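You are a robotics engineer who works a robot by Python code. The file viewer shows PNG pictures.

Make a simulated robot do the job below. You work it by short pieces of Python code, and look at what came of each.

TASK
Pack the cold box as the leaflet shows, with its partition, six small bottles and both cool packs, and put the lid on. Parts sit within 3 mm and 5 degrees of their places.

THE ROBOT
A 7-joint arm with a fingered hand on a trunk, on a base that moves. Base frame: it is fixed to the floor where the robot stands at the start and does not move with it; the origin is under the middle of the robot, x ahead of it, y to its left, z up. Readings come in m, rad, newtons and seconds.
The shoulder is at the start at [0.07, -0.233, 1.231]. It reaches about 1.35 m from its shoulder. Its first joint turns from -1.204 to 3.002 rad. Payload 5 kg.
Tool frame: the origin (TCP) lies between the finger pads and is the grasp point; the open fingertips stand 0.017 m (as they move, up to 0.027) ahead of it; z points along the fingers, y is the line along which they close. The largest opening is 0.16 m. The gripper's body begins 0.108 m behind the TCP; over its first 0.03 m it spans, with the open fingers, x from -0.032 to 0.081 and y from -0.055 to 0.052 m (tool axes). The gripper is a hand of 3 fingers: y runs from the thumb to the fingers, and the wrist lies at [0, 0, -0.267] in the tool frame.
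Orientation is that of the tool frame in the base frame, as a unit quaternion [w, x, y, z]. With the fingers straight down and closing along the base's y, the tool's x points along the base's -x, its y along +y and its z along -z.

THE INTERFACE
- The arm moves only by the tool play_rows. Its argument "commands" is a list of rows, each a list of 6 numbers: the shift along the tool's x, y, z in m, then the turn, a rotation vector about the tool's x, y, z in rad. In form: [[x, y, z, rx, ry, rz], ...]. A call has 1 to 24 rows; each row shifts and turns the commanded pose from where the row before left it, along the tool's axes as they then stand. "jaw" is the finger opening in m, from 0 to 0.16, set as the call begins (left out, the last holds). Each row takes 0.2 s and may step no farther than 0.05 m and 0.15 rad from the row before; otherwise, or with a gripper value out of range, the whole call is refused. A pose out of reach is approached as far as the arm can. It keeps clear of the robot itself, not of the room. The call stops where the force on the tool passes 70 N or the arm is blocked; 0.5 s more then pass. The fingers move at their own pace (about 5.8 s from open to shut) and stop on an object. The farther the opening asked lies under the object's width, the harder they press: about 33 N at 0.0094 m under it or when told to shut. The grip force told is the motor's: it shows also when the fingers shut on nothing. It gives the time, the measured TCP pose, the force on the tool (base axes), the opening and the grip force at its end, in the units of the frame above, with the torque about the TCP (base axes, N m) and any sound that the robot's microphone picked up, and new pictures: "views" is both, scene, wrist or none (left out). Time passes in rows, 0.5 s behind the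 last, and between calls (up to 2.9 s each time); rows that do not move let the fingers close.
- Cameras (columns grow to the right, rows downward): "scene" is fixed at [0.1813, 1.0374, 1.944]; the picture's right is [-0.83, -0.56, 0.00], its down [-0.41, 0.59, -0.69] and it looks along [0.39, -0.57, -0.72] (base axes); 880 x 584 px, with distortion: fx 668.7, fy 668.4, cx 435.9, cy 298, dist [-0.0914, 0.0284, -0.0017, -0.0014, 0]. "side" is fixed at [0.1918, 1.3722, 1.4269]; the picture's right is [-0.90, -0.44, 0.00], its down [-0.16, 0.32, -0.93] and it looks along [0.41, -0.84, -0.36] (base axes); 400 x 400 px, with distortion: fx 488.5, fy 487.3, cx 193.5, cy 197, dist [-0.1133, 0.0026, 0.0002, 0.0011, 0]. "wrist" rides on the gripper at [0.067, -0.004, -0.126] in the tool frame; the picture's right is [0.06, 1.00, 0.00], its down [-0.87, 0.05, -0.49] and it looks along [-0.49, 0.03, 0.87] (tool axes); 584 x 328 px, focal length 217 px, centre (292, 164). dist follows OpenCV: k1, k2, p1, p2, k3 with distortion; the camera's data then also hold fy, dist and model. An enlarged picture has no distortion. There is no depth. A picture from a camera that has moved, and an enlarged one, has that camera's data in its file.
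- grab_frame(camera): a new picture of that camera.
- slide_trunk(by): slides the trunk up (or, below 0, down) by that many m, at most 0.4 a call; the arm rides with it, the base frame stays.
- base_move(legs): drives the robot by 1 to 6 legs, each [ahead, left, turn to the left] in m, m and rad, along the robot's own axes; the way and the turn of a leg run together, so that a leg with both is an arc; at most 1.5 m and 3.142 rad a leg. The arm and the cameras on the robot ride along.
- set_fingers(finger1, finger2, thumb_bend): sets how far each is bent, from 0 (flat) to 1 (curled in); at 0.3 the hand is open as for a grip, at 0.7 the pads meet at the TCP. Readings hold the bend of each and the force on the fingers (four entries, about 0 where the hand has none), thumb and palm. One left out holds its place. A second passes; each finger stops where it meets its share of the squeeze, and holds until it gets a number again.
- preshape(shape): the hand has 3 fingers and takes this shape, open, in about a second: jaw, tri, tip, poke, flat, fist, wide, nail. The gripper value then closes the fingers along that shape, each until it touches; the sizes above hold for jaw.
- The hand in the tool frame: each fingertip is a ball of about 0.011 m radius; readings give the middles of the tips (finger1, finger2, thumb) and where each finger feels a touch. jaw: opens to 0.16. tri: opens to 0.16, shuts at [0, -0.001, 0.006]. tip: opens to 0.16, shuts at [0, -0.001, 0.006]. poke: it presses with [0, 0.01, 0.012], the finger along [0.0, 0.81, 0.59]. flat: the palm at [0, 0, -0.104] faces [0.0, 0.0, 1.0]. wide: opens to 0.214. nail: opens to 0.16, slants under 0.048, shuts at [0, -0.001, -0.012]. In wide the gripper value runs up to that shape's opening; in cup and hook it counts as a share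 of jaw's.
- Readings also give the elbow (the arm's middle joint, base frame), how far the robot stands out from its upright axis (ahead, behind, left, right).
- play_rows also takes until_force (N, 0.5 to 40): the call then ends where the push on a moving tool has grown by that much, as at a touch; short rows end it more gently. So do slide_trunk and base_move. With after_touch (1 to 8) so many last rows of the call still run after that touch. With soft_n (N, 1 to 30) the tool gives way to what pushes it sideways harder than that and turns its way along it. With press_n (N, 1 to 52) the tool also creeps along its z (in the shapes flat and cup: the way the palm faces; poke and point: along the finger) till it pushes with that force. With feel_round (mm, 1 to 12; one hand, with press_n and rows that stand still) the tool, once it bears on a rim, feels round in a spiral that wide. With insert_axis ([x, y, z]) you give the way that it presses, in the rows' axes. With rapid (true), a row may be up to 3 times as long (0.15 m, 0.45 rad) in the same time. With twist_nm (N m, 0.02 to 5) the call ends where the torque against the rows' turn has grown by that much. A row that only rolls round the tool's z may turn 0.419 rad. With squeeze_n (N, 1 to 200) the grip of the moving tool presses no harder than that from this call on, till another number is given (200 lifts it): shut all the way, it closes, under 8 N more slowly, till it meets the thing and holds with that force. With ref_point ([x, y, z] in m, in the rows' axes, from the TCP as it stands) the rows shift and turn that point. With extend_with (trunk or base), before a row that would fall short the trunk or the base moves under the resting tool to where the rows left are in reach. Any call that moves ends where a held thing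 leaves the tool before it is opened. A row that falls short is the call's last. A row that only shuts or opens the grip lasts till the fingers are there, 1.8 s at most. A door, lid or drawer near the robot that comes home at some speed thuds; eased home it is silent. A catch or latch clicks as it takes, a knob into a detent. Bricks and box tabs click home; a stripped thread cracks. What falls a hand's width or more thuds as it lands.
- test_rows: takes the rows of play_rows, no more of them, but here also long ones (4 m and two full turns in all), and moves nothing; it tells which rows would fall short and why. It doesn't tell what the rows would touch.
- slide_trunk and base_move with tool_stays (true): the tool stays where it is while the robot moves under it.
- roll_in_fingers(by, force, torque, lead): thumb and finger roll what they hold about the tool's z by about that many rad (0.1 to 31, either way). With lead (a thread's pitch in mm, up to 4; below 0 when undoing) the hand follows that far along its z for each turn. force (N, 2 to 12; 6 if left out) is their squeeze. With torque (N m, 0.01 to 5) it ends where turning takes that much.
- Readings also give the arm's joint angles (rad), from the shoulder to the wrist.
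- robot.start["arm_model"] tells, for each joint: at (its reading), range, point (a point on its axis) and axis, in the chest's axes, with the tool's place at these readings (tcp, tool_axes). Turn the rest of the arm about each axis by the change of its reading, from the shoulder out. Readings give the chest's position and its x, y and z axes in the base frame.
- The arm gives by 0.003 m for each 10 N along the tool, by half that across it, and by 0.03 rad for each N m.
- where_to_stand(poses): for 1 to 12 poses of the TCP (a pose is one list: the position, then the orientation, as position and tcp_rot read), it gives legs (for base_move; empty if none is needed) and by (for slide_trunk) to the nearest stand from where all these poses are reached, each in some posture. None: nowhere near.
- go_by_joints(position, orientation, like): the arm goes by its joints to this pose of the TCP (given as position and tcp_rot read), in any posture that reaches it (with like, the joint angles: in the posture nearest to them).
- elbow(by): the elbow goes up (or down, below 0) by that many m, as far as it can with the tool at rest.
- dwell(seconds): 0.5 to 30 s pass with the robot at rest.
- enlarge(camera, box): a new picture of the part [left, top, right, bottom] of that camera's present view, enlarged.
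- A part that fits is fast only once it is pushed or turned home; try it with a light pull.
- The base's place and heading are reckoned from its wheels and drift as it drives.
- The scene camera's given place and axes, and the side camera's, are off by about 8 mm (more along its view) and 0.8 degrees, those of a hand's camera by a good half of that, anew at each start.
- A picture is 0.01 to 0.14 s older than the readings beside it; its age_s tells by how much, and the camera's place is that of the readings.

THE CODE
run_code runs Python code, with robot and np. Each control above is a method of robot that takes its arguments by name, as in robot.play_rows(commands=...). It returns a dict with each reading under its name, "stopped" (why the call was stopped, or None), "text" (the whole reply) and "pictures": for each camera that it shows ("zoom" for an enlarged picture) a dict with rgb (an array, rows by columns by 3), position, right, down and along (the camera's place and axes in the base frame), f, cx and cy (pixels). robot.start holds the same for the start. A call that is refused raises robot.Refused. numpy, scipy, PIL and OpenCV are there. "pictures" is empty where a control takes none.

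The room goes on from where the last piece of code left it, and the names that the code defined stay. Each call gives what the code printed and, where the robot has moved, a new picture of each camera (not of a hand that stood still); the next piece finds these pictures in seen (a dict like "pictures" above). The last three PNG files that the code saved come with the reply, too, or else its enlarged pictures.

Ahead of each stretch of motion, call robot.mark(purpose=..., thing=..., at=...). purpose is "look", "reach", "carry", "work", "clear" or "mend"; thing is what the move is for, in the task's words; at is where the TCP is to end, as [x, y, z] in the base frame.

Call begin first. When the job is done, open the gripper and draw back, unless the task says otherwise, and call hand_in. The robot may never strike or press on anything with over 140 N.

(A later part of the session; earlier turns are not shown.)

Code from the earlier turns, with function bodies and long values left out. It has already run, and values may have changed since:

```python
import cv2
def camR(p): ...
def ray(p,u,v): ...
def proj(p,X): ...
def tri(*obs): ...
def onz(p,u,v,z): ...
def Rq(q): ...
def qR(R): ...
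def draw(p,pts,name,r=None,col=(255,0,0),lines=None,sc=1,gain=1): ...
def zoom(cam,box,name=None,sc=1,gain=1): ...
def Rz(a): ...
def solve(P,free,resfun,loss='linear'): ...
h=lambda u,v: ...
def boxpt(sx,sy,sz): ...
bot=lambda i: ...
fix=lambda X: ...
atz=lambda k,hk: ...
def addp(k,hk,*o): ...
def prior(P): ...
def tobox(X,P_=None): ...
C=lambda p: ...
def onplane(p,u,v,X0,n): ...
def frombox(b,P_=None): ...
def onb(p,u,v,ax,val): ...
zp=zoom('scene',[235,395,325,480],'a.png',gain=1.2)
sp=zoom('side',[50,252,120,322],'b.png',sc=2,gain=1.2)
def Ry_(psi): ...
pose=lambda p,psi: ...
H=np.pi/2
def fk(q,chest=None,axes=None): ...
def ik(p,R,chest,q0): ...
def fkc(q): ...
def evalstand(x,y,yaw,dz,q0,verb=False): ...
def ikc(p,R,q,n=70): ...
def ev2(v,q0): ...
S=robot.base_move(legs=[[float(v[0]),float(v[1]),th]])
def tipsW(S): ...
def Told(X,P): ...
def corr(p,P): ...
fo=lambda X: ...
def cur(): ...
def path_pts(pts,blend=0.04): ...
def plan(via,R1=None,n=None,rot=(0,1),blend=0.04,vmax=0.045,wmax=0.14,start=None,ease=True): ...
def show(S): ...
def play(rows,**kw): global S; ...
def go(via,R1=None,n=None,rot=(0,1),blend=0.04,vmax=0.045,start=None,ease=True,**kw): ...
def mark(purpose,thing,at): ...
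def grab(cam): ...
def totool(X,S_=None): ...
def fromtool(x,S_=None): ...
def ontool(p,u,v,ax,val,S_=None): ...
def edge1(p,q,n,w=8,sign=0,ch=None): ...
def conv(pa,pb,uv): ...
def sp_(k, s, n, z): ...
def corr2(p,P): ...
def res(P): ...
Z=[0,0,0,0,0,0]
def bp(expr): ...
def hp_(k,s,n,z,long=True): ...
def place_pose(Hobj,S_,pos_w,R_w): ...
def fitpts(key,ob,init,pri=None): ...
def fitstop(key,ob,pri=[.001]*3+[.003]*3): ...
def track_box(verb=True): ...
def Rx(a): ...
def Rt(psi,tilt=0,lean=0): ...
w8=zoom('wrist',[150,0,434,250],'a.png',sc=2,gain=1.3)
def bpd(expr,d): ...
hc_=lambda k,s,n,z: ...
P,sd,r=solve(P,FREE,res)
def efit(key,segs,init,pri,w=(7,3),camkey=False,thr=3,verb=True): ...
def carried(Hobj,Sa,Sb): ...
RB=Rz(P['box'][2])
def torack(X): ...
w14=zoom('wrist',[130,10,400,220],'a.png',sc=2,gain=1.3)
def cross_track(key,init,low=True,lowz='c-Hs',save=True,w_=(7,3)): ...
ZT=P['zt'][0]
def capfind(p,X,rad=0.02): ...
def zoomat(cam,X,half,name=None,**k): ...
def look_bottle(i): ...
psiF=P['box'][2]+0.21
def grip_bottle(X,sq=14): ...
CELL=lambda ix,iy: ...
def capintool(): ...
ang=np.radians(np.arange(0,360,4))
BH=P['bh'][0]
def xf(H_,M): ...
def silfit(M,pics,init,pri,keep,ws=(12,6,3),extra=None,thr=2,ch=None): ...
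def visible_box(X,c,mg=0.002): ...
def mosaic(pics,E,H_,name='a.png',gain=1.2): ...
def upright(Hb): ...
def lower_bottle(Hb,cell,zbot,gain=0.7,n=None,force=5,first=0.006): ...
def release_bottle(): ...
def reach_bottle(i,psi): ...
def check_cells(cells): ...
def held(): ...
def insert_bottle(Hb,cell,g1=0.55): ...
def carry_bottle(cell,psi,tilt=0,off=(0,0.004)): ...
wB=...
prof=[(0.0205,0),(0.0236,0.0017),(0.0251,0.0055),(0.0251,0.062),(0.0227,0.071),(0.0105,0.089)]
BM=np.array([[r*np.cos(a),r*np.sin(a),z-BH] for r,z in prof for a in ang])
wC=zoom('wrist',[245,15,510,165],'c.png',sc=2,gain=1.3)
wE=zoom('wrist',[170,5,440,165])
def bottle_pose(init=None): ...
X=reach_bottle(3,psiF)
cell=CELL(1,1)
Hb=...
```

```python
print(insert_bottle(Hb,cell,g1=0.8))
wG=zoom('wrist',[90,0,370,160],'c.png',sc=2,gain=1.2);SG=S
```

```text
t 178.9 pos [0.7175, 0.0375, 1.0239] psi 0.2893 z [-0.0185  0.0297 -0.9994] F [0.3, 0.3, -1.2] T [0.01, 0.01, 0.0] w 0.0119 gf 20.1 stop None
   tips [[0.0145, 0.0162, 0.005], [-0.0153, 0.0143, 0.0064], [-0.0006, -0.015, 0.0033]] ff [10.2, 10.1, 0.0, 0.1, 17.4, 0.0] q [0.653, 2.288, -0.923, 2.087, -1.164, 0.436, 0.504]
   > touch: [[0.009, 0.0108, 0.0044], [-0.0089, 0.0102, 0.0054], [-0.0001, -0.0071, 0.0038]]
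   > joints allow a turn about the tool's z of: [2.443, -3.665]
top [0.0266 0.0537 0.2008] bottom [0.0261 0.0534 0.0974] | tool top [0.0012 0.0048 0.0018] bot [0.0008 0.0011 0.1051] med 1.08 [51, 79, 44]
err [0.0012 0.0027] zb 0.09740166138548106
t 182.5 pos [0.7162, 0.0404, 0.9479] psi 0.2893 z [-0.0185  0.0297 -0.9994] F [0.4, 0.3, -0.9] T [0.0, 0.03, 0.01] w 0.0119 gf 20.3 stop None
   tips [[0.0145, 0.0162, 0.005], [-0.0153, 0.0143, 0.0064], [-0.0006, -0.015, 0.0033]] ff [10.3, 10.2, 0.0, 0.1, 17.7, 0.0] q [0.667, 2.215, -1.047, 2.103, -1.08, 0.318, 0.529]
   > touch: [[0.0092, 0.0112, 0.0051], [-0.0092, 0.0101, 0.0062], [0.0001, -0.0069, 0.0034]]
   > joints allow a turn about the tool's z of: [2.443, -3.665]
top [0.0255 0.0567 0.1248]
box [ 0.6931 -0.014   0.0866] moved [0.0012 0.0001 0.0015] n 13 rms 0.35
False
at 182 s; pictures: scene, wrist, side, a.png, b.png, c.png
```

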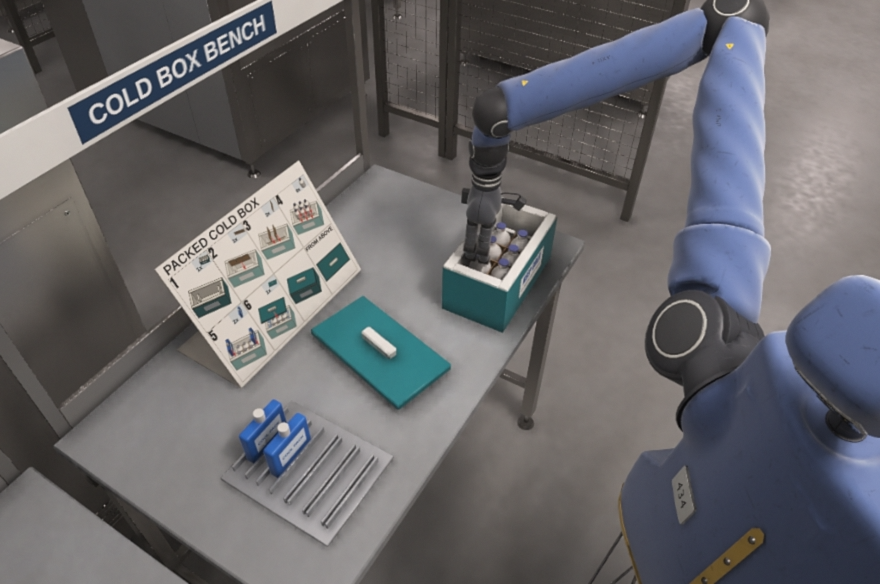

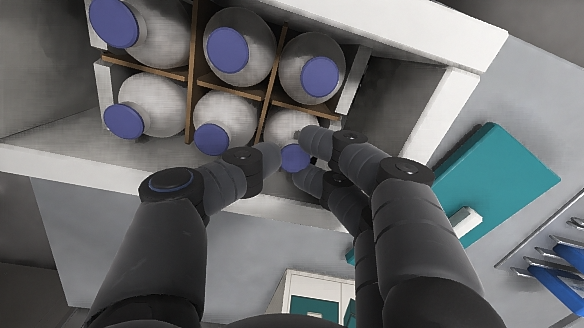

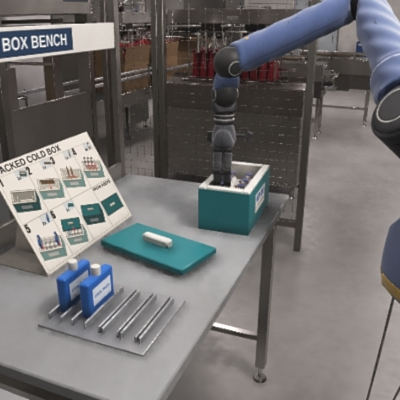

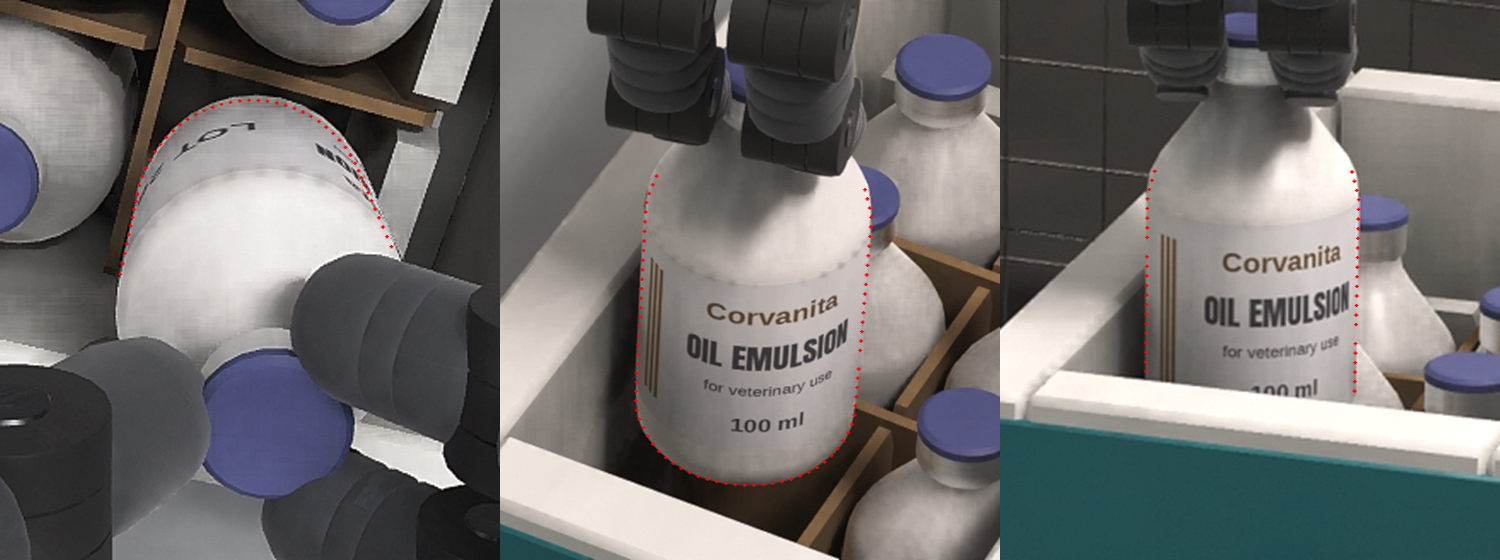

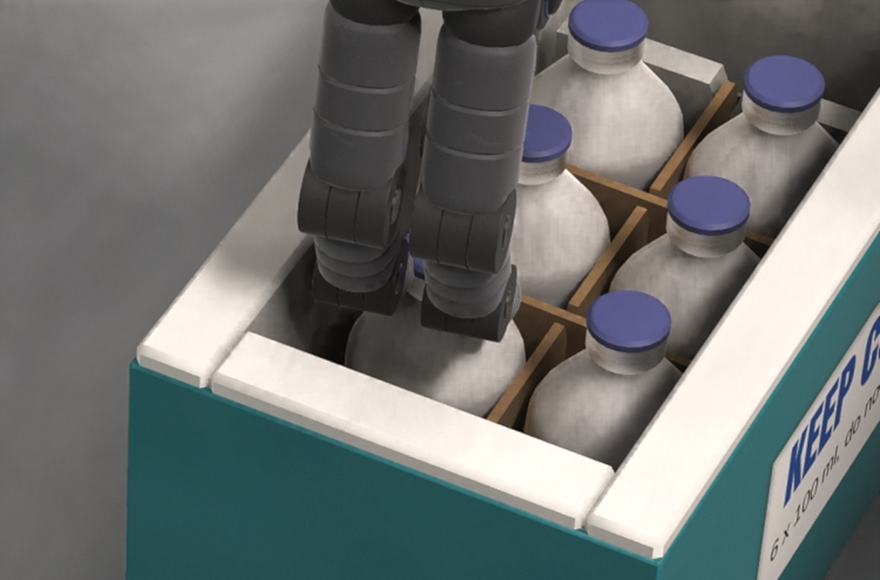

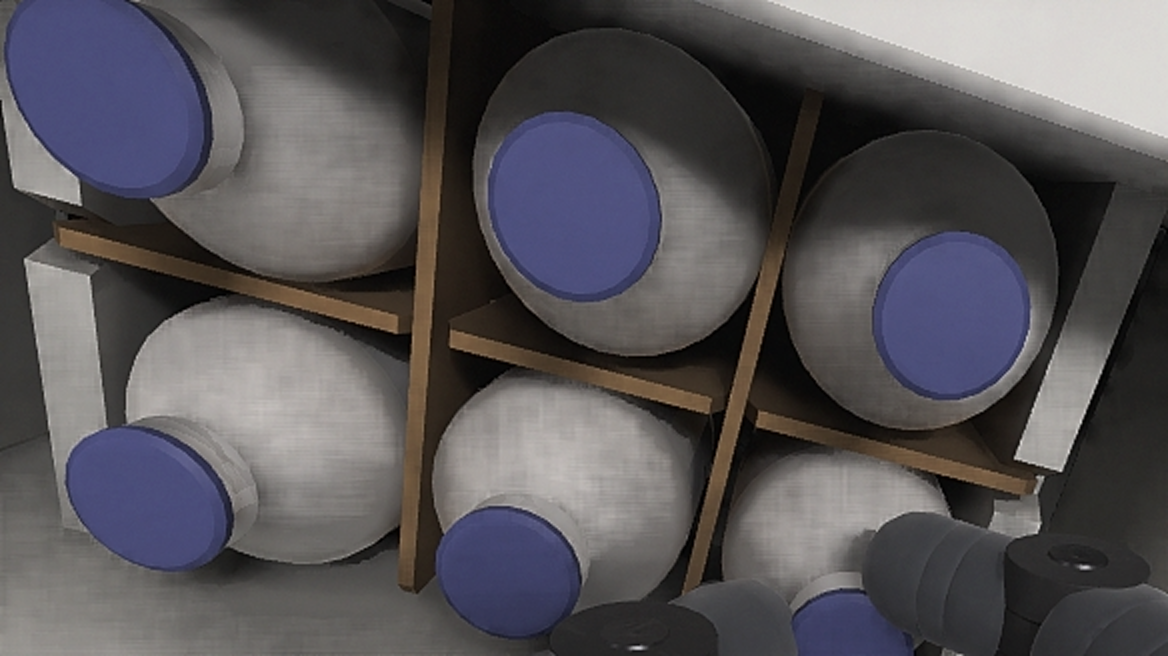

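```python
p0,_=cur();go([p0+RB@[0.0005,0,-0.003]],n=2,until_force=4)
fitstop('sG',[(wG,bp(e),*h(u,v)) for e,u,v in [('-mo,-r1,rh',13,187),('-mo,-r0,rh',82,206),('mo,-r1,rh',24,259),('mo,-r0,rh',90,276),('-mo,r0,rh',1014,458),('-mo,r1,rh',1062,471),('mo,r1,rh',1041,515),('wx,-r1,rh',63,527)]])
fitstop('sC',[(wC,bp(e),*h(u,v)) for e,u,v in [('-mo,-r1,rh',52,318),('-mo,-r0,rh',109,335),('mo,-r1,rh',40,380),('mo,-r0,rh',96,396),('-mo,r0,rh',922,561),('-mo,r1,rh',964,572),('mo,r0,rh',889,608),('mo,r1,rh',931,619)]])
for c in [(-1,-1),(-1,0),(-1,1),(1,-1),(1,0)]:
    Xc=frombox(CELL(*c)+[0,0,0.1214]);o=[]
    for w in (wG,wC,wB):
        if w is wG and c==(-1,-1): continue
        if w is not wG and c[0]==1: continue
        f=capfind(w,Xc,0.008)
        cc=corr2(w,P);ring=Xc+0.0114*np.c_[np.cos(ang),np.sin(ang),0*ang];q=proj(cc,ring).astype(np.float32);M=cv2.moments(q);bias=np.array([M['m10'],M['m01']])/M['m00']-proj(cc,Xc)[0]
        o.append((cc,f[0]-bias[0],f[1]-bias[1]))
    print(c,[tobox(onz(*x,Xc[2]))[:2] for x in o],(tobox(tri(*o)[0]),tri(*o)[1]) if len(o)>1 else '')
cG=corr2(wG,P)
for nm,uvs in [('c1',[(443,2),(408,586)]),('c2',[(814,98),(694,588)]),('L',[(61,237),(1025,486)])]: print(nm,[tobox(onz(cG,*h(*uv),ZT+0.0893))[:2] for uv in uvs])
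```

```text
t 183.5 pos [0.7165, 0.0405, 0.9475] psi 0.2893 z [-0.0185  0.0297 -0.9994] F [-0.1, 0.4, 0.8] T [0.0, 0.01, 0.02] w 0.0122 gf 19.8 stop stopped in row 2: the force on the tool changed by as much as was asked; the commanded pose now lies on the row's line, as far along as the tool got
   tips [[0.0145, 0.0162, 0.005], [-0.0153, 0.0143, 0.0064], [-0.0006, -0.015, 0.0033]] ff [11.0, 11.3, 0.0, 0.1, 18.2, 0.0] q [0.667, 2.215, -1.047, 2.103, -1.08, 0.318, 0.529]
   > touch: [[0.0089, 0.0116, 0.0047], [-0.0096, 0.009, 0.0048], [0.0006, -0.0072, 0.0041]]
   > joints allow a turn about the tool's z of: [2.443, -3.665]
   > stopped in row 2: the force on the tool changed by as much as was asked; the commanded pose now lies on the row's line, as far along as the tool got
sG [ 0.0002  0.0006  0.0001  0.0009 -0.0008 -0.0006] res [ 0.6  0.2 -0.8 -0.4  0.4  0.3 -0.7  0.   0.5 -0.9 -0.3 -1.2 -0.1  3.   0.6 -0.5  0.3  0.9  0.2  0.5 -0.4 -0.3]
sC [ 0.0011 -0.0005  0.0007 -0.0008 -0.001   0.0012] res [ 0.4 -0.3  0.6 -0.8  0.2  1.1  0.   0.5  0.3 -0.7 -0.4 -0.5  0.4  0.1 -0.7 -0.1  1.6 -0.7  1.  -0.4 -0.5  0.6]
(-1, -1) [array([-0.0263, -0.0554]), array([-0.0262, -0.0553])] (array([-0.0262, -0.0553,  0.121 ]), [0.0, 0.0])
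(-1, 0) [array([-0.0285,  0.0021]), array([-0.0289,  0.0032]), array([-0.0288,  0.0028])] (array([-0.0288,  0.0024,  0.1227]), [0.0002, 0.0002, 0.0])
(-1, 1) [array([-0.0288,  0.0566]), array([-0.0293,  0.0577]), array([-0.029 ,  0.0569])] (array([-0.0291,  0.0563,  0.1228]), [0.0002, 0.0002, 0.0001])
(1, -1) [array([ 0.0288, -0.0561])] 
(1, 0) [array([ 0.0277, -0.0016])] 
c1 [array([-0.049 , -0.0273]), array([ 0.0509, -0.0285])]
c2 [array([-0.052 ,  0.0303]), array([0.0371, 0.0277])]
L [array([ 0.0003, -0.0863]), array([-0.0005,  0.0867])]
at 184 s; pictures: scene, wrist, side
```

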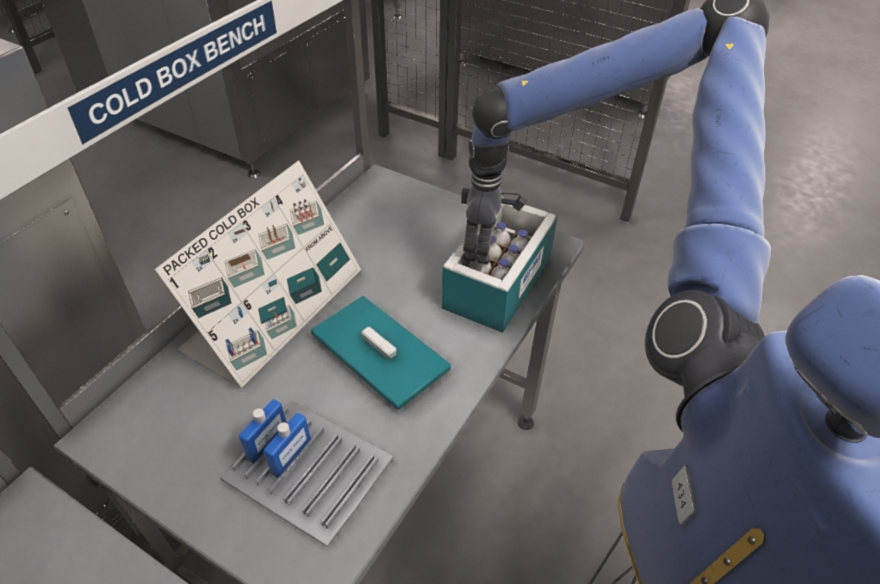

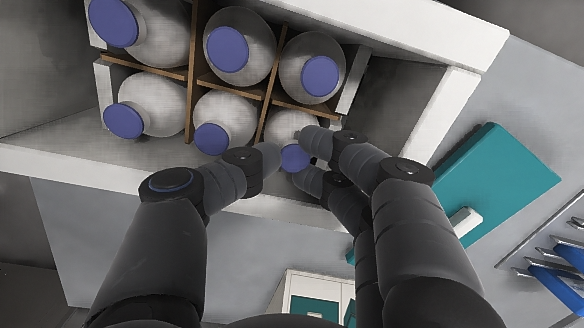

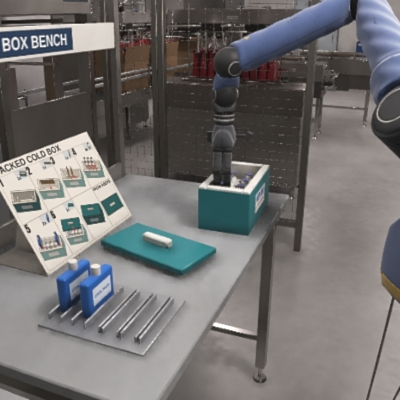

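```python
draw(wE,None,'a.png',sc=2,gain=1.4)
for e in ['-mo,-r1,rh','-mo,-r0,rh','mo,-r1,rh','mo,-r0,rh','-mo,r0,rh','-mo,r1,rh','mo,r0,rh','mo,r1,rh','wx,-r0,rh']: print(e,proj(C(wE),bp(e)(P))*2+.5)
```

```text
-mo,-r1,rh [[ 69.7268 262.45  ]]
-mo,-r0,rh [[128.4285 278.7978]]
mo,-r1,rh [[ 67.7691 327.4673]]
mo,-r0,rh [[124.6216 342.6575]]
-mo,r0,rh [[965.3454 511.8701]]
-mo,r1,rh [[1007.3779  523.5757]]
mo,r0,rh [[939.2189 560.3057]]
mo,r1,rh [[980.3308 571.2902]]
wx,-r0,rh [[110.4306 580.7032]]
at 184 s; pictures: a.png
```

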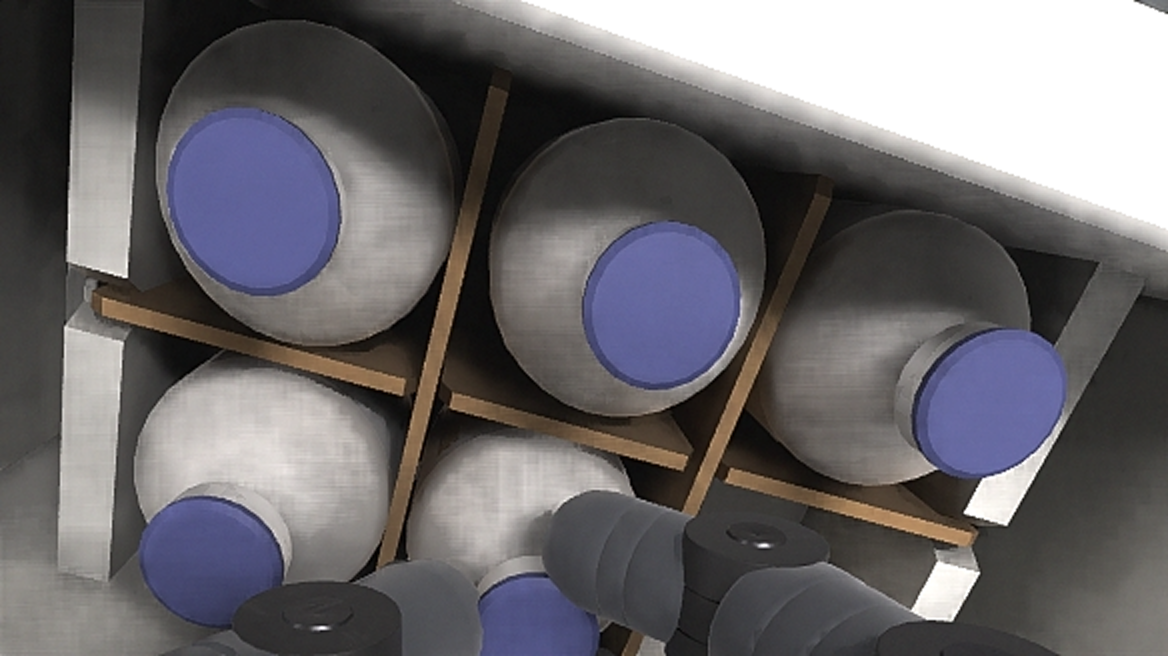

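```python
fitstop('sE',[(wE,bp(e),*h(u,v)) for e,u,v in [('-mo,-r1,rh',67,261),('-mo,-r0,rh',127,278),('mo,-r1,rh',65,325),('mo,-r0,rh',123,341),('-mo,r0,rh',964,513),('-mo,r1,rh',1006,526),('mo,r0,rh',937,560),('mo,r1,rh',979,572),('wx,-r0,rh',108,580),('-wx,r0,rh',1099,263)]])
def capobs(w,Xc):
    f=capfind(w,Xc,0.008);cc=corr2(w,P);ring=Xc+0.0114*np.c_[np.cos(ang),np.sin(ang),0*ang];q=proj(cc,ring).astype(np.float32);M=cv2.moments(q);bias=np.array([M['m10'],M['m01']])/M['m00']-proj(cc,Xc)[0]
    return cc,f[0]-bias[0],f[1]-bias[1]
for c,ws in [((-1,-1),(wE,wC)),((-1,0),(wE,wC,wG)),((-1,1),(wE,wC,wG))]:
    Xc=frombox(CELL(*c)+[0,0,0.1224]);t=tri(*[capobs(w,Xc) for w in ws]);print(c,tobox(t[0]),t[1])
cE=corr2(wE,P)
print('body',[tobox(onz(cE,*h(*uv),ZT+0.082))[:2] for uv in [(491,250),(762,290),(655,119),(605,414)]])
for nm,uvs in [('c1',[(498,88),(386,560)]),('c2',[(822,197),(692,508)]),('L',[(101,309),(404,387),(451,402),(685,463),(728,475),(969,540)])]: print(nm,[tobox(onz(cE,*h(*uv),ZT+0.0897))[:2] for uv in uvs])
```

```text
sE [ 0.0002  0.      0.0002  0.     -0.0008  0.0015] res [ 0.3  0.  -0.3 -0.2  0.3  0.6 -0.3  0.3 -0.  -0.3  0.  -0.9  0.4  0.4 -0.  -0.1  0.1 -0.  -0.1  0.1  0.3  0.   0.3  0.  -0.4  0.7]
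(-1, -1) [-0.0263 -0.0555  0.1223] [0.0, 0.0]
(-1, 0) [-0.0288  0.0024  0.1227] [0.0001, 0.0002, 0.0002]
(-1, 1) [-0.0291  0.0563  0.1227] [0.0001, 0.0002, 0.0003]
body [array([-0.0264, -0.0225]), array([-0.0334,  0.028 ]), array([-0.0538, -0.0006]), array([-0.0036,  0.0068])]
c1 [array([-0.0503, -0.0275]), array([ 0.0349, -0.0287])]
c2 [array([-0.0503,  0.0298]), array([0.008 , 0.0282])]
L [array([ 0.0008, -0.0865]), array([-0.0001, -0.0323]), array([ 0.0003, -0.0233]), array([-0.0003,  0.0235]), array([-0.0003,  0.0326]), array([-0.0005,  0.0864])]
at 184 s; pictures: none, as the robot has not moved
```

```python
release_bottle()
dirs=np.array([[np.cos(a)*np.cos(b),np.sin(a)*np.cos(b),np.sin(b)] for a in np.linspace(0,H,6) for b in np.linspace(0,H,6)])
def rbox(hx,hy,z0,z1,r):
    return np.array([np.array([sx*(hx-r),sy*(hy-r),(z1-r) if sz>0 else (z0+r)])+r*d*[sx,sy,sz] for sx in(-1,1) for sy in(-1,1) for sz in(-1,1) for d in dirs])
PH=P['hc'][0]-P['hp'][0];print(PH)
k1=np.r_[P['k1'],ZT+P['hc'][0]];k2=np.r_[P['k2'],ZT+P['hc'][0]]
best=[]
for hx in (0.012,0.0125):
  for hy in (0.049,0.050,0.051,0.052):
    for r_ in (0.004,0.005):
        M=rbox(hx,hy,-PH,-0.019,r_)
        Hh,E,med=silfit(M,[zp,sp,w14,w8],np.r_[k2,0,0,0.046],[.002]*3+[.01]*3,lambda m,X,c:m[2]>-0.08 and abs(m[1])>0.02,ws=(6,3),ch=[-1.5,0,1.5],thr=6)
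        best.append((round(med,3),hx,hy,r_,Hh))
best.sort(key=lambda b:b[0]);[print(b) for b in best[:6]]
_,hx,hy,r_,Hh=best[0];PM=rbox(hx,hy,-PH,-0.019,r_)
Hh,E,med=silfit(PM,[zp,sp,w14,w8],np.r_[k2,0,0,0.046],[.002]*3+[.01]*3,lambda m,X,c:m[2]>-0.08 and abs(m[1])>0.02,ws=(6,3),ch=[-1.5,0,1.5],thr=6)
draw(C(zp),xf(Hh,E[0][:,:3]),'a.png');draw(C(w14),xf(Hh,E[2][:,:3]),'b.png',sc=2)
```

```text
t 185.6 pos [0.7161, 0.039, 0.9749] psi 0.2893 z [-0.0165  0.0299 -0.9994] F [0.4, 0.3, 0.4] T [0.01, 0.01, -0.01] w 0.0261 gf 0.1 stop None
   tips [[0.0149, 0.0239, 0.0069], [-0.0146, 0.0229, 0.0057], [-0.0002, -0.0245, 0.0048]] ff [0.1, 0.1, 0.0, 0.0, 0.1, 0.1] q [0.661, 2.244, -1.002, 2.101, -1.108, 0.361, 0.522]
   > joints allow a turn about the tool's z of: [2.443, -3.665]
0.10387953316818241
(np.float64(0.396), 0.0125, 0.051, 0.004, array([0.834 , 0.6236, 0.9305, 0.0222, 0.0232, 0.0651]))
(np.float64(0.459), 0.012, 0.049, 0.005, array([ 0.8334,  0.6262,  0.9316, -0.0015, -0.0042,  0.0477]))
(np.float64(0.498), 0.0125, 0.051, 0.005, array([0.8342, 0.6238, 0.9308, 0.0206, 0.0207, 0.0634]))
(np.float64(0.506), 0.012, 0.049, 0.004, array([ 0.8335,  0.6261,  0.9306,  0.0005, -0.0098,  0.0493]))
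(np.float64(0.572), 0.0125, 0.052, 0.005, array([0.8349, 0.6226, 0.9304, 0.0291, 0.0308, 0.0689]))
(np.float64(0.578), 0.0125, 0.052, 0.004, array([0.8348, 0.6222, 0.93  , 0.0332, 0.0337, 0.073 ]))
at 186 s; pictures: scene, wrist, side, a.png, b.png
```

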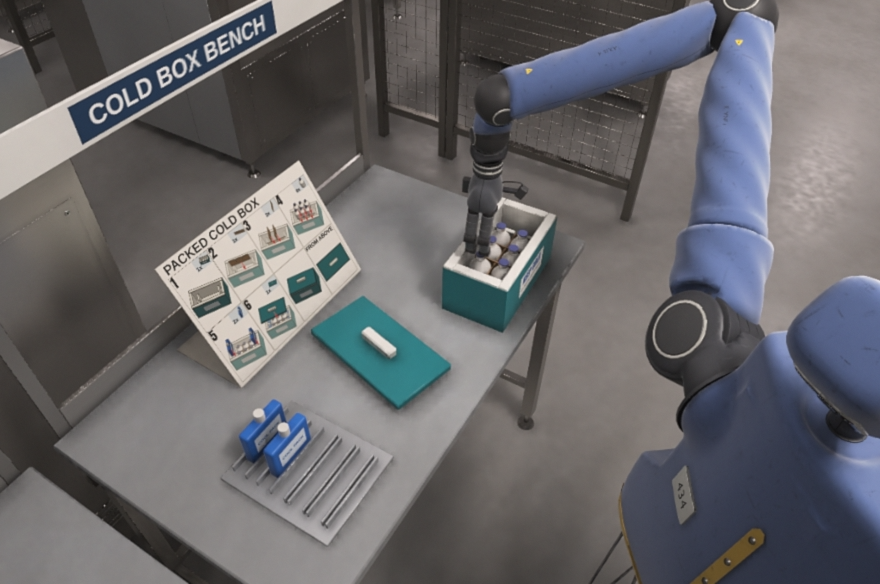

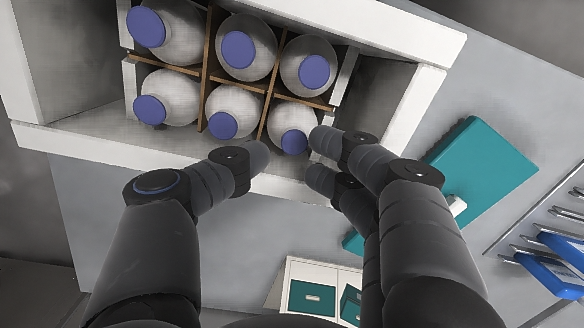

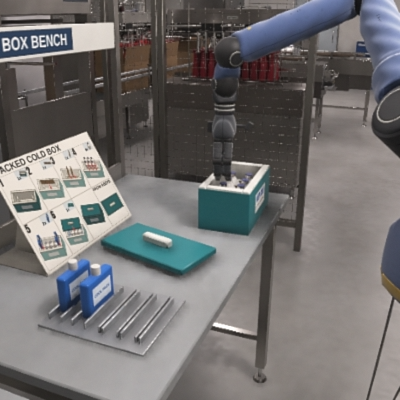

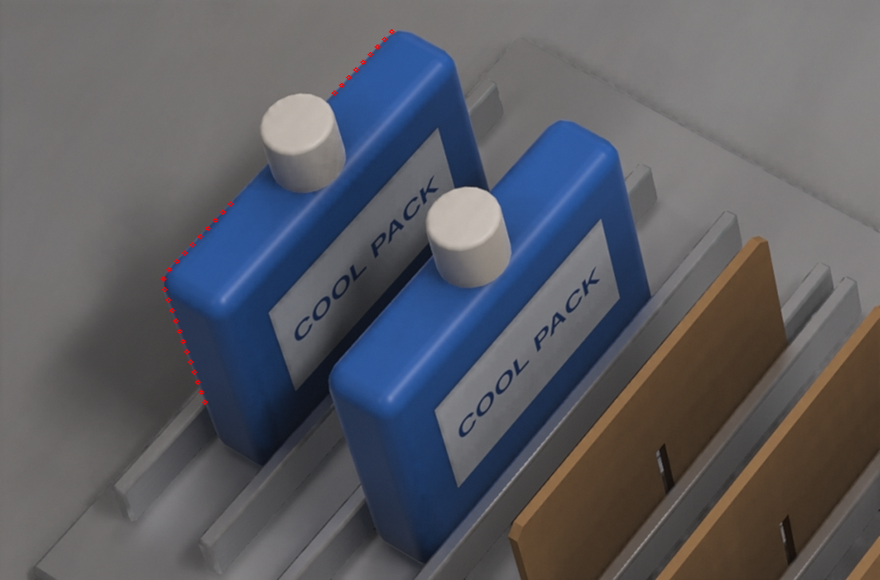

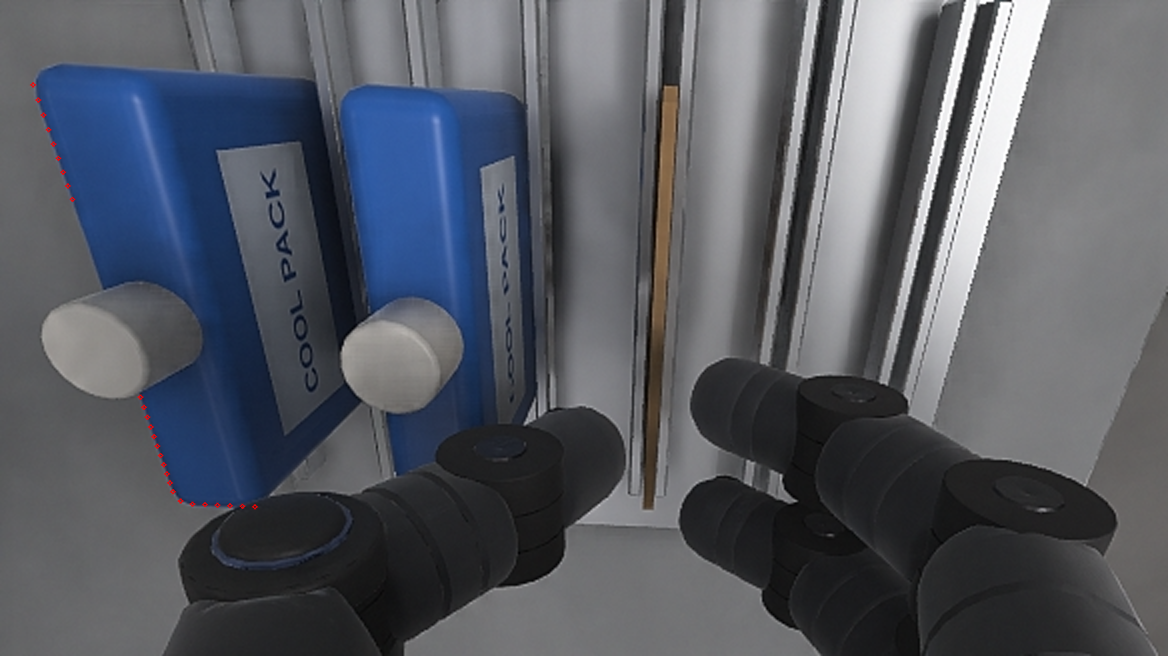

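```python
best=[];BL=[-1.5,0,1.5]
for hx in (0.012,0.0125):
  for hy in (0.048,0.049,0.050):
    for r_ in (0.004,0.005):
      for zt_ in (-0.018,-0.02):
        M=rbox(hx,hy,-PH,zt_,r_)
        Hh,E,med=silfit(M,[zp,sp,w14],np.r_[k2,0,0,0.046],[.001]*3+[.003]*3,lambda m,X,c:m[2]>-0.08 and abs(m[1])>0.02,ws=(10,8),ch=BL,thr=6)
        best.append((round(med,3),hx,hy,r_,zt_,Hh,[len(e) for e in E]))
best.sort(key=lambda b:b[0]);[print(b) for b in best[:6]]
_,hx,hy,r_,zt_,Hh,_=best[0];PM=rbox(hx,hy,-PH,zt_,r_)
Hh,E,med=silfit(PM,[zp,sp,w14],np.r_[k2,0,0,0.046],[.001]*3+[.003]*3,lambda m,X,c:m[2]>-0.08 and abs(m[1])>0.02,ws=(10,8),ch=BL,thr=6)
draw(C(zp),xf(Hh,E[0][:,:3]),'a.png');draw(C(w14),xf(Hh,E[2][:,:3]),'c.png',sc=2)
wH=zoom('wrist',[110,0,450,185],'b.png',sc=2,gain=1.2);SH=S
for c in [(-1,0),(-1,1),(1,-1),(1,0),(1,1)]:
    Xc=frombox(CELL(*c)+[0,0,0.1226]);print(c,tobox(onz(*capobs(wH,Xc),Xc[2])))
```

```text
(np.float64(0.646), 0.012, 0.048, 0.004, -0.018, array([ 0.8331,  0.6262,  0.9302, -0.0071, -0.0122,  0.0415]), [49, 49, 54])
(np.float64(0.662), 0.012, 0.048, 0.004, -0.02, array([ 0.8331,  0.6261,  0.9321, -0.0067, -0.012 ,  0.0415]), [49, 48, 54])
(np.float64(0.689), 0.012, 0.049, 0.005, -0.02, array([ 0.8333,  0.6264,  0.9327, -0.0024, -0.0047,  0.0459]), [49, 48, 54])
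(np.float64(0.7), 0.012, 0.049, 0.005, -0.018, array([ 0.8333,  0.6263,  0.9307, -0.0022, -0.0048,  0.0459]), [50, 48, 54])
(np.float64(0.713), 0.0125, 0.048, 0.004, -0.02, array([ 0.8331,  0.6259,  0.9314, -0.0015, -0.0114,  0.0476]), [49, 47, 54])
(np.float64(0.721), 0.0125, 0.048, 0.005, -0.018, array([ 0.8329,  0.6262,  0.9304, -0.0086, -0.0153,  0.0404]), [49, 47, 55])
(-1, 0) [-0.0306  0.001   0.1226]
(-1, 1) [-0.0309  0.0546  0.1226]
(1, -1) [ 0.0261 -0.0562  0.1226]
(1, 0) [ 0.0249 -0.0026  0.1226]
(1, 1) [0.0243 0.0552 0.1226]
at 186 s; pictures: a.png, c.png, b.png
```

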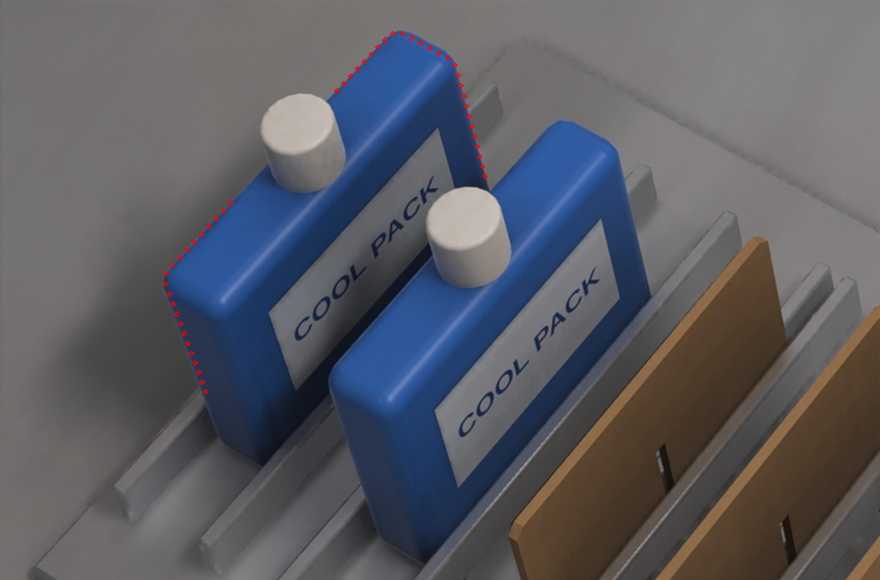

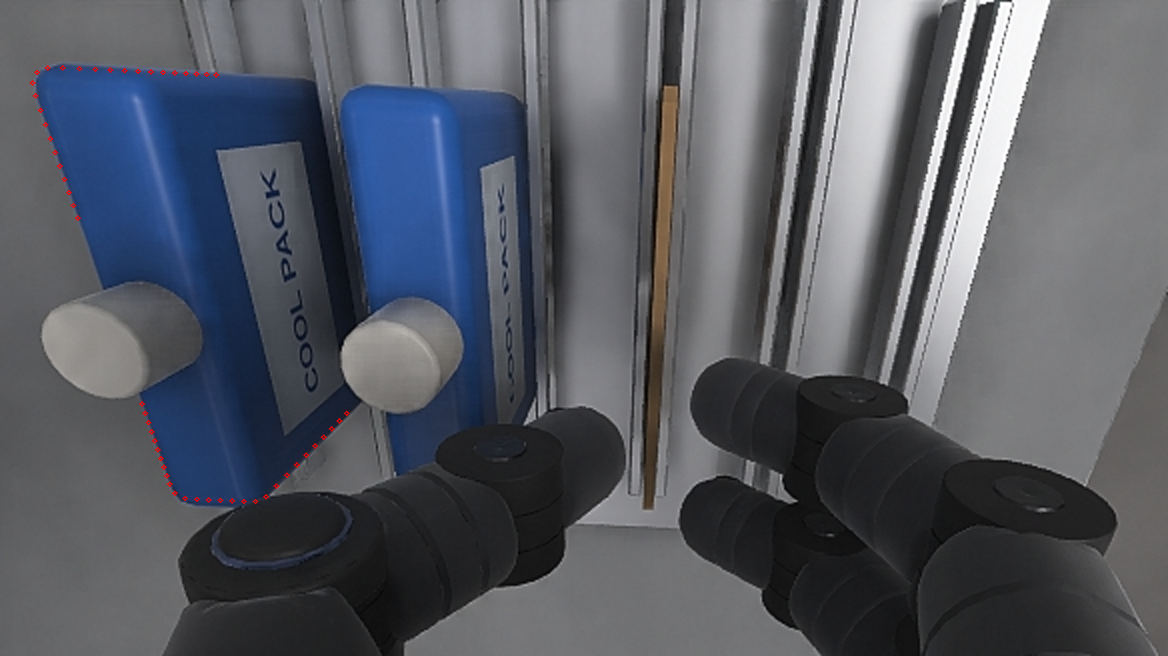

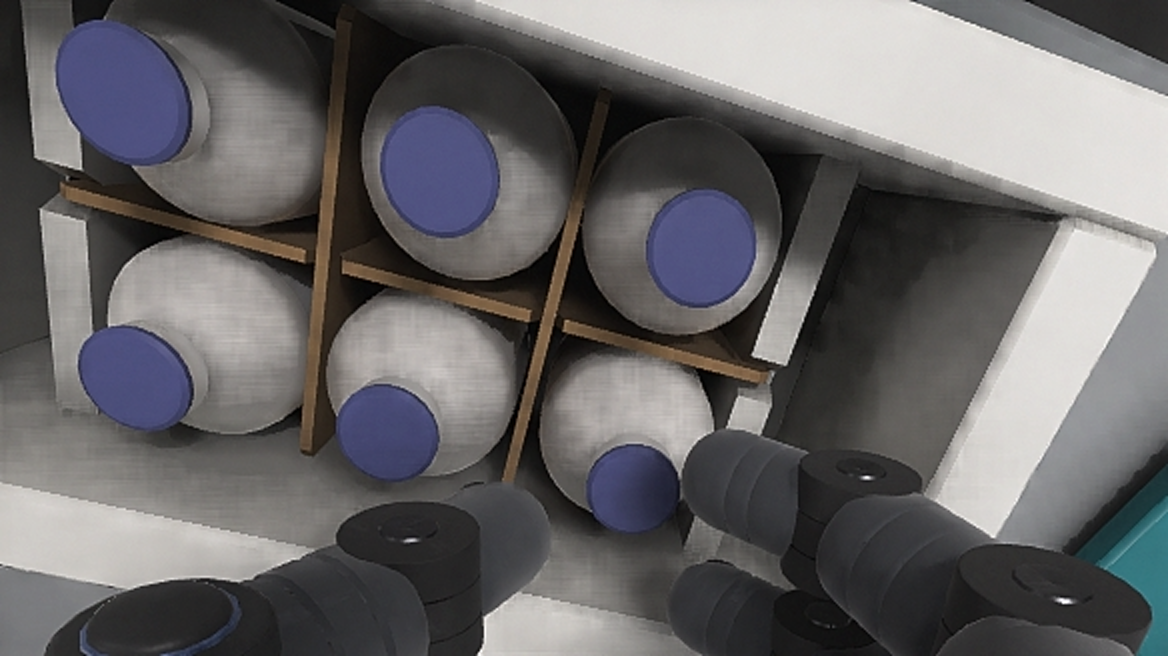

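```python
fitstop('sH',[(wH,bp(e),*h(u,v)) for e,u,v in [('-mo,-r1,rh',34,157),('-mo,-r0,rh',83,172),('mo,-r1,rh',40,207),('mo,-r0,rh',86,220),('-mo,r0,rh',753,355),('-mo,r1,rh',788,366),('mo,r0,rh',737,395),('mo,r1,rh',772,405),('-wx,r0,rh',821,154)]])
for c in [(-1,-1),(-1,0),(-1,1),(1,-1),(1,0),(1,1)]:
    Xc=frombox(CELL(*c)+[0,0,0.1226]);print(c,tobox(onz(*capobs(wH,Xc),Xc[2])))
PM=rbox(0.012,0.0488,-PH,-0.019,0.0047);KT=k1[2]
def reach_pack(k,psi):
    p0,_=cur();R=Rt(psi);g=k-R@[0,0.003,0];mark('reach','cool pack',g)
    pre=g+[0,0,0.027];zc=1.02
    rows=plan([np.r_[p0[:2],zc],np.r_[pre[:2],zc],pre],R,blend=[0.035,0.055],vmax=0.048,rot=(0.1,0.85))
    t=robot.test_rows(commands=rows)['text'];print(t)
    if t.startswith('every row'): play(rows,jaw=0.031)
def look_pack(k):
    w=zoom('wrist',[235,85,345,195]);M=np.array([[0.0098*np.cos(a),0.0098*np.sin(a),z] for a in ang for z in (-0.001,-0.019)])
    Hk,E,med=silfit(M,[w],np.r_[k,0,0,0],[.003,.003,.0003,.001,.001,.001],lambda m,X,c:True,ws=(20,10,6),thr=4)
    draw(C(w),xf(Hk,E[0][:,:3]),'a.png',sc=2);print('cap',Hk[:3],'tool',totool(Hk[:3]),med);return Hk[:3]
AL=0.42
reach_pack(k1,0.046-AL);X=look_pack(k1)
check_cells([(-1,-1),(-1,0),(-1,1),(1,-1),(1,0),(1,1)])
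```

```text
sH [ 0.0006  0.0017 -0.      0.0027 -0.0011  0.0005] res [ 0.6  0.2 -0.7 -0.9 -0.1  1.1 -0.6  0.6 -0.1  0.5 -0.6 -0.3  0.9  0.3  0.1 -0.3  1.2  0.5  1.   2.5 -0.   1.3 -0.6  0.2]
(-1, -1) [-0.0263 -0.0556  0.1226]
(-1, 0) [-0.0289  0.0021  0.1226]
(-1, 1) [-0.0292  0.0559  0.1226]
(1, -1) [ 0.0281 -0.0554  0.1226]
(1, 0) [ 0.0269 -0.0015  0.1226]
(1, 1) [0.0264 0.0567 0.1226]
every row is in reach
fingertips at the last pose, as now bent (base frame): [[0.768, 0.65, 0.954], [0.796, 0.638, 0.955], [0.765, 0.598, 0.956]]
t 190.6 pos [0.7739, 0.6221, 0.9592] psi -0.3681 z [ 0.  0. -1.] F [0.1, 0.5, -0.4] T [0.03, 0.0, 0.0] w 0.0318 gf 0.0 stop None
   tips [[0.016, 0.0264, 0.0063], [-0.0144, 0.0259, 0.0065], [0.0003, -0.027, 0.0057]] ff [0.1, 0.0, 0.0, 0.0, 0.1, 0.1] q [-0.763, 2.386, 0.572, 1.963, -1.016, 0.37, 2.107]
   > joints allow a turn about the tool's z of: [0.873, -5.061]
cap [0.7756 0.6244 0.9341] tool [-0.0008  0.0027  0.0251] 0.18623879725777043
(-1, -1) scene@z (array([ 0.0021, -0.0007,  0.1214]), 2219) tri (array([0.0014, 0.0008, 0.1227]), 579)
(-1, 0) scene@z (array([-0.0004,  0.0014,  0.1214]), 2314) tri (array([-0.001 ,  0.0028,  0.1227]), 625)
(-1, 1) scene@z (array([-0.0008, -0.0012,  0.1214]), 2490) tri (array([-0.0014, -0.    ,  0.1226]), 690)
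(1, -1) scene@z (array([ 0.0007, -0.0006,  0.1214]), 2129) tri (array([-0.    ,  0.0009,  0.1227]), 557)
(1, 0) scene@z (array([-0.0004, -0.0023,  0.1214]), 2252) tri (array([-0.0011, -0.001 ,  0.1226]), 604)
(1, 1) scene@z (array([-0.0012, -0.0004,  0.1214]), 2429) tri (array([-0.0019,  0.001 ,  0.1227]), 681)
at 191 s; pictures: scene, wrist, side, a.png, b.png
```

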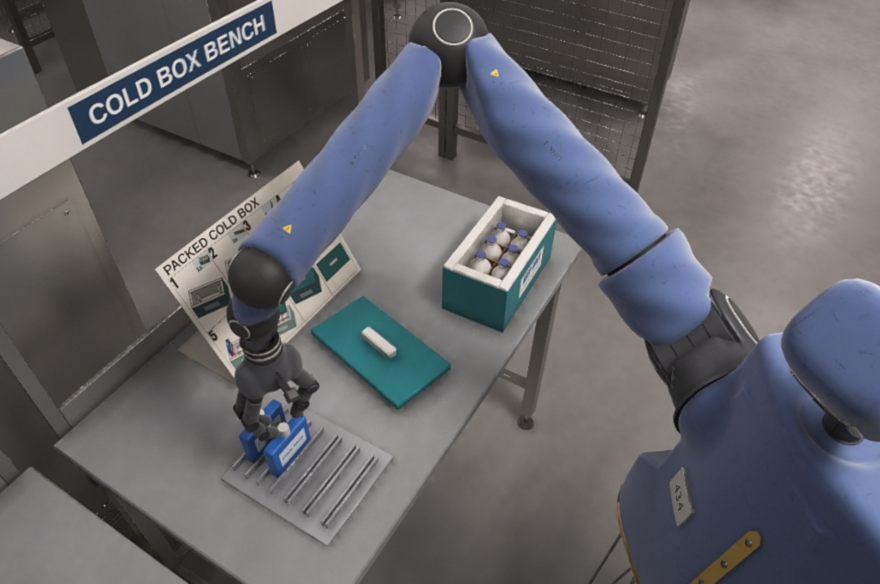

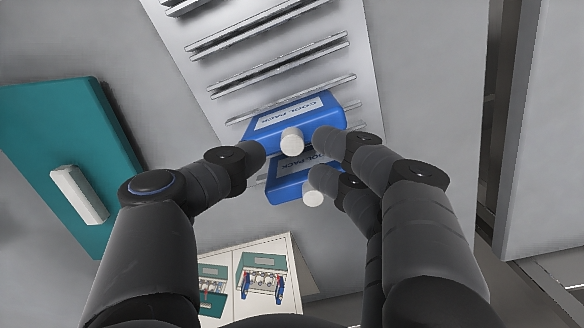

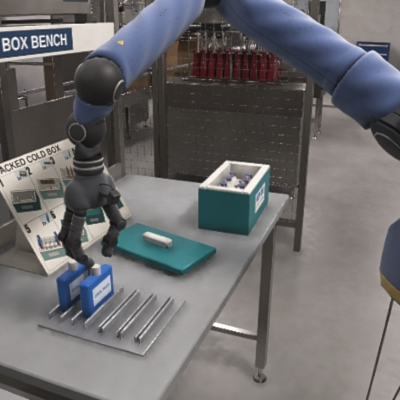

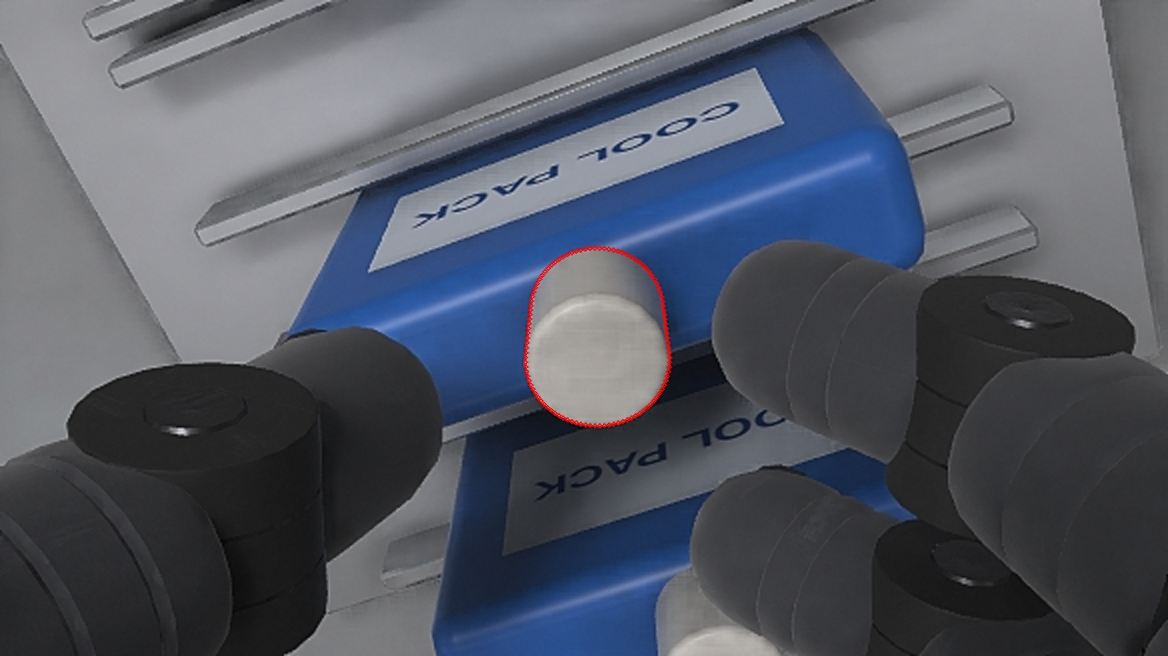

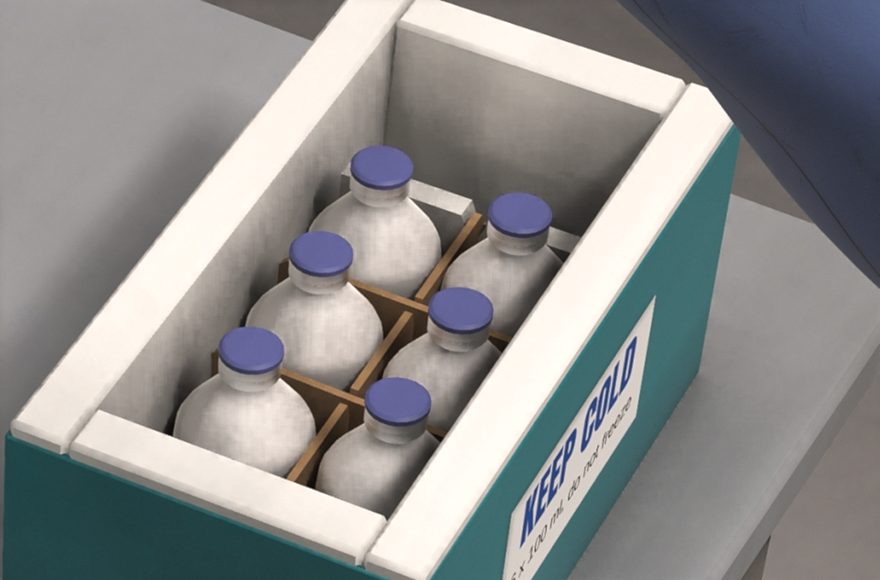

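```python
def look_pack(k):
    w=zoom('wrist',[235,85,345,195]);M=np.array([[0.0100*np.cos(a),0.0100*np.sin(a),z] for a in ang for z in (-0.001,-0.019)])
    Hk,E,med=silfit(M,[w],np.r_[k,0,0,0],[.003,.003,.0003,.001,.001,.001],lambda m,X,c:True,ws=(20,10,6),thr=4)
    X=onz(C(w),*proj(C(w),Hk[:3])[0],KT)
    draw(C(w),xf(Hk,E[0][:,:3]),'a.png',sc=2);print('cap',Hk[:3],'tool',totool(X),med);return X
def grip_pack(X):
    p0,R=cur();g=X-R@[0,0.0035,0];g[2]=KT-0.001
    g[:2]=p0[:2]+0.75*(g[:2]-p0[:2])
    go([g],n=4,jaw=0.026)
    e=totool(X);print('cap in tool',e)
    if abs(e[0])<0.003 and abs(e[1]-0.0035)<0.003 and e[2]<0.001 and not S['stopped']:
        play([Z]*3,jaw=0.0,squeeze_n=20);return True
    return False
X=look_pack(k1);ok=grip_pack(X)
zoom('wrist',[215,75,365,195],'a.png',sc=2,gain=1.3)
zoomat('side',X-[0,0,0.03],0.08,'c.png',gain=1.3,sc=2);
```

```text
cap [0.7767 0.624  0.9315] tool [-0.0019  0.0028  0.0277] 0.21185022010681018
t 191.7 pos [0.7765, 0.6193, 0.9304] psi -0.3681 z [-0.002   0.0004 -1.    ] F [0.1, -0.3, -0.4] T [-0.01, -0.02, 0.03] w 0.0267 gf 0.0 stop None
   tips [[0.015, 0.0245, 0.0061], [-0.0149, 0.0234, 0.0056], [0.0002, -0.0248, 0.0048]] ff [0.0, 0.1, 0.0, 0.0, 0.1, 0.0] q [-0.799, 2.381, 0.562, 1.963, -0.99, 0.335, 2.107]
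   > joints allow a turn about the tool's z of: [0.873, -5.061]
cap in tool [ 0.0016  0.0045 -0.0011]
t 193.5 pos [0.7763, 0.6192, 0.9299] psi -0.3681 z [-0.002   0.0004 -1.    ] F [0.3, -0.7, -0.9] T [0.04, 0.01, 0.0] w 0.0072 gf 13.9 stop None
   tips [[0.0151, 0.0162, 0.006], [-0.0152, 0.0097, 0.0053], [-0.0003, -0.0143, 0.0039]] ff [8.1, 5.3, 0.0, 0.1, 11.9, 0.0] q [-0.801, 2.381, 0.562, 1.963, -0.99, 0.333, 2.107]
   > mean force: [0.02, -0.2, 0.18]
   > touch: [[0.0083, 0.0108, 0.0068], [-0.0071, 0.0064, 0.0051], [0.0014, -0.0066, 0.0053]]
   > joints allow a turn about the tool's z of: [0.873, -5.061]
at 194 s; pictures: scene, wrist, side, a.png, c.png
```

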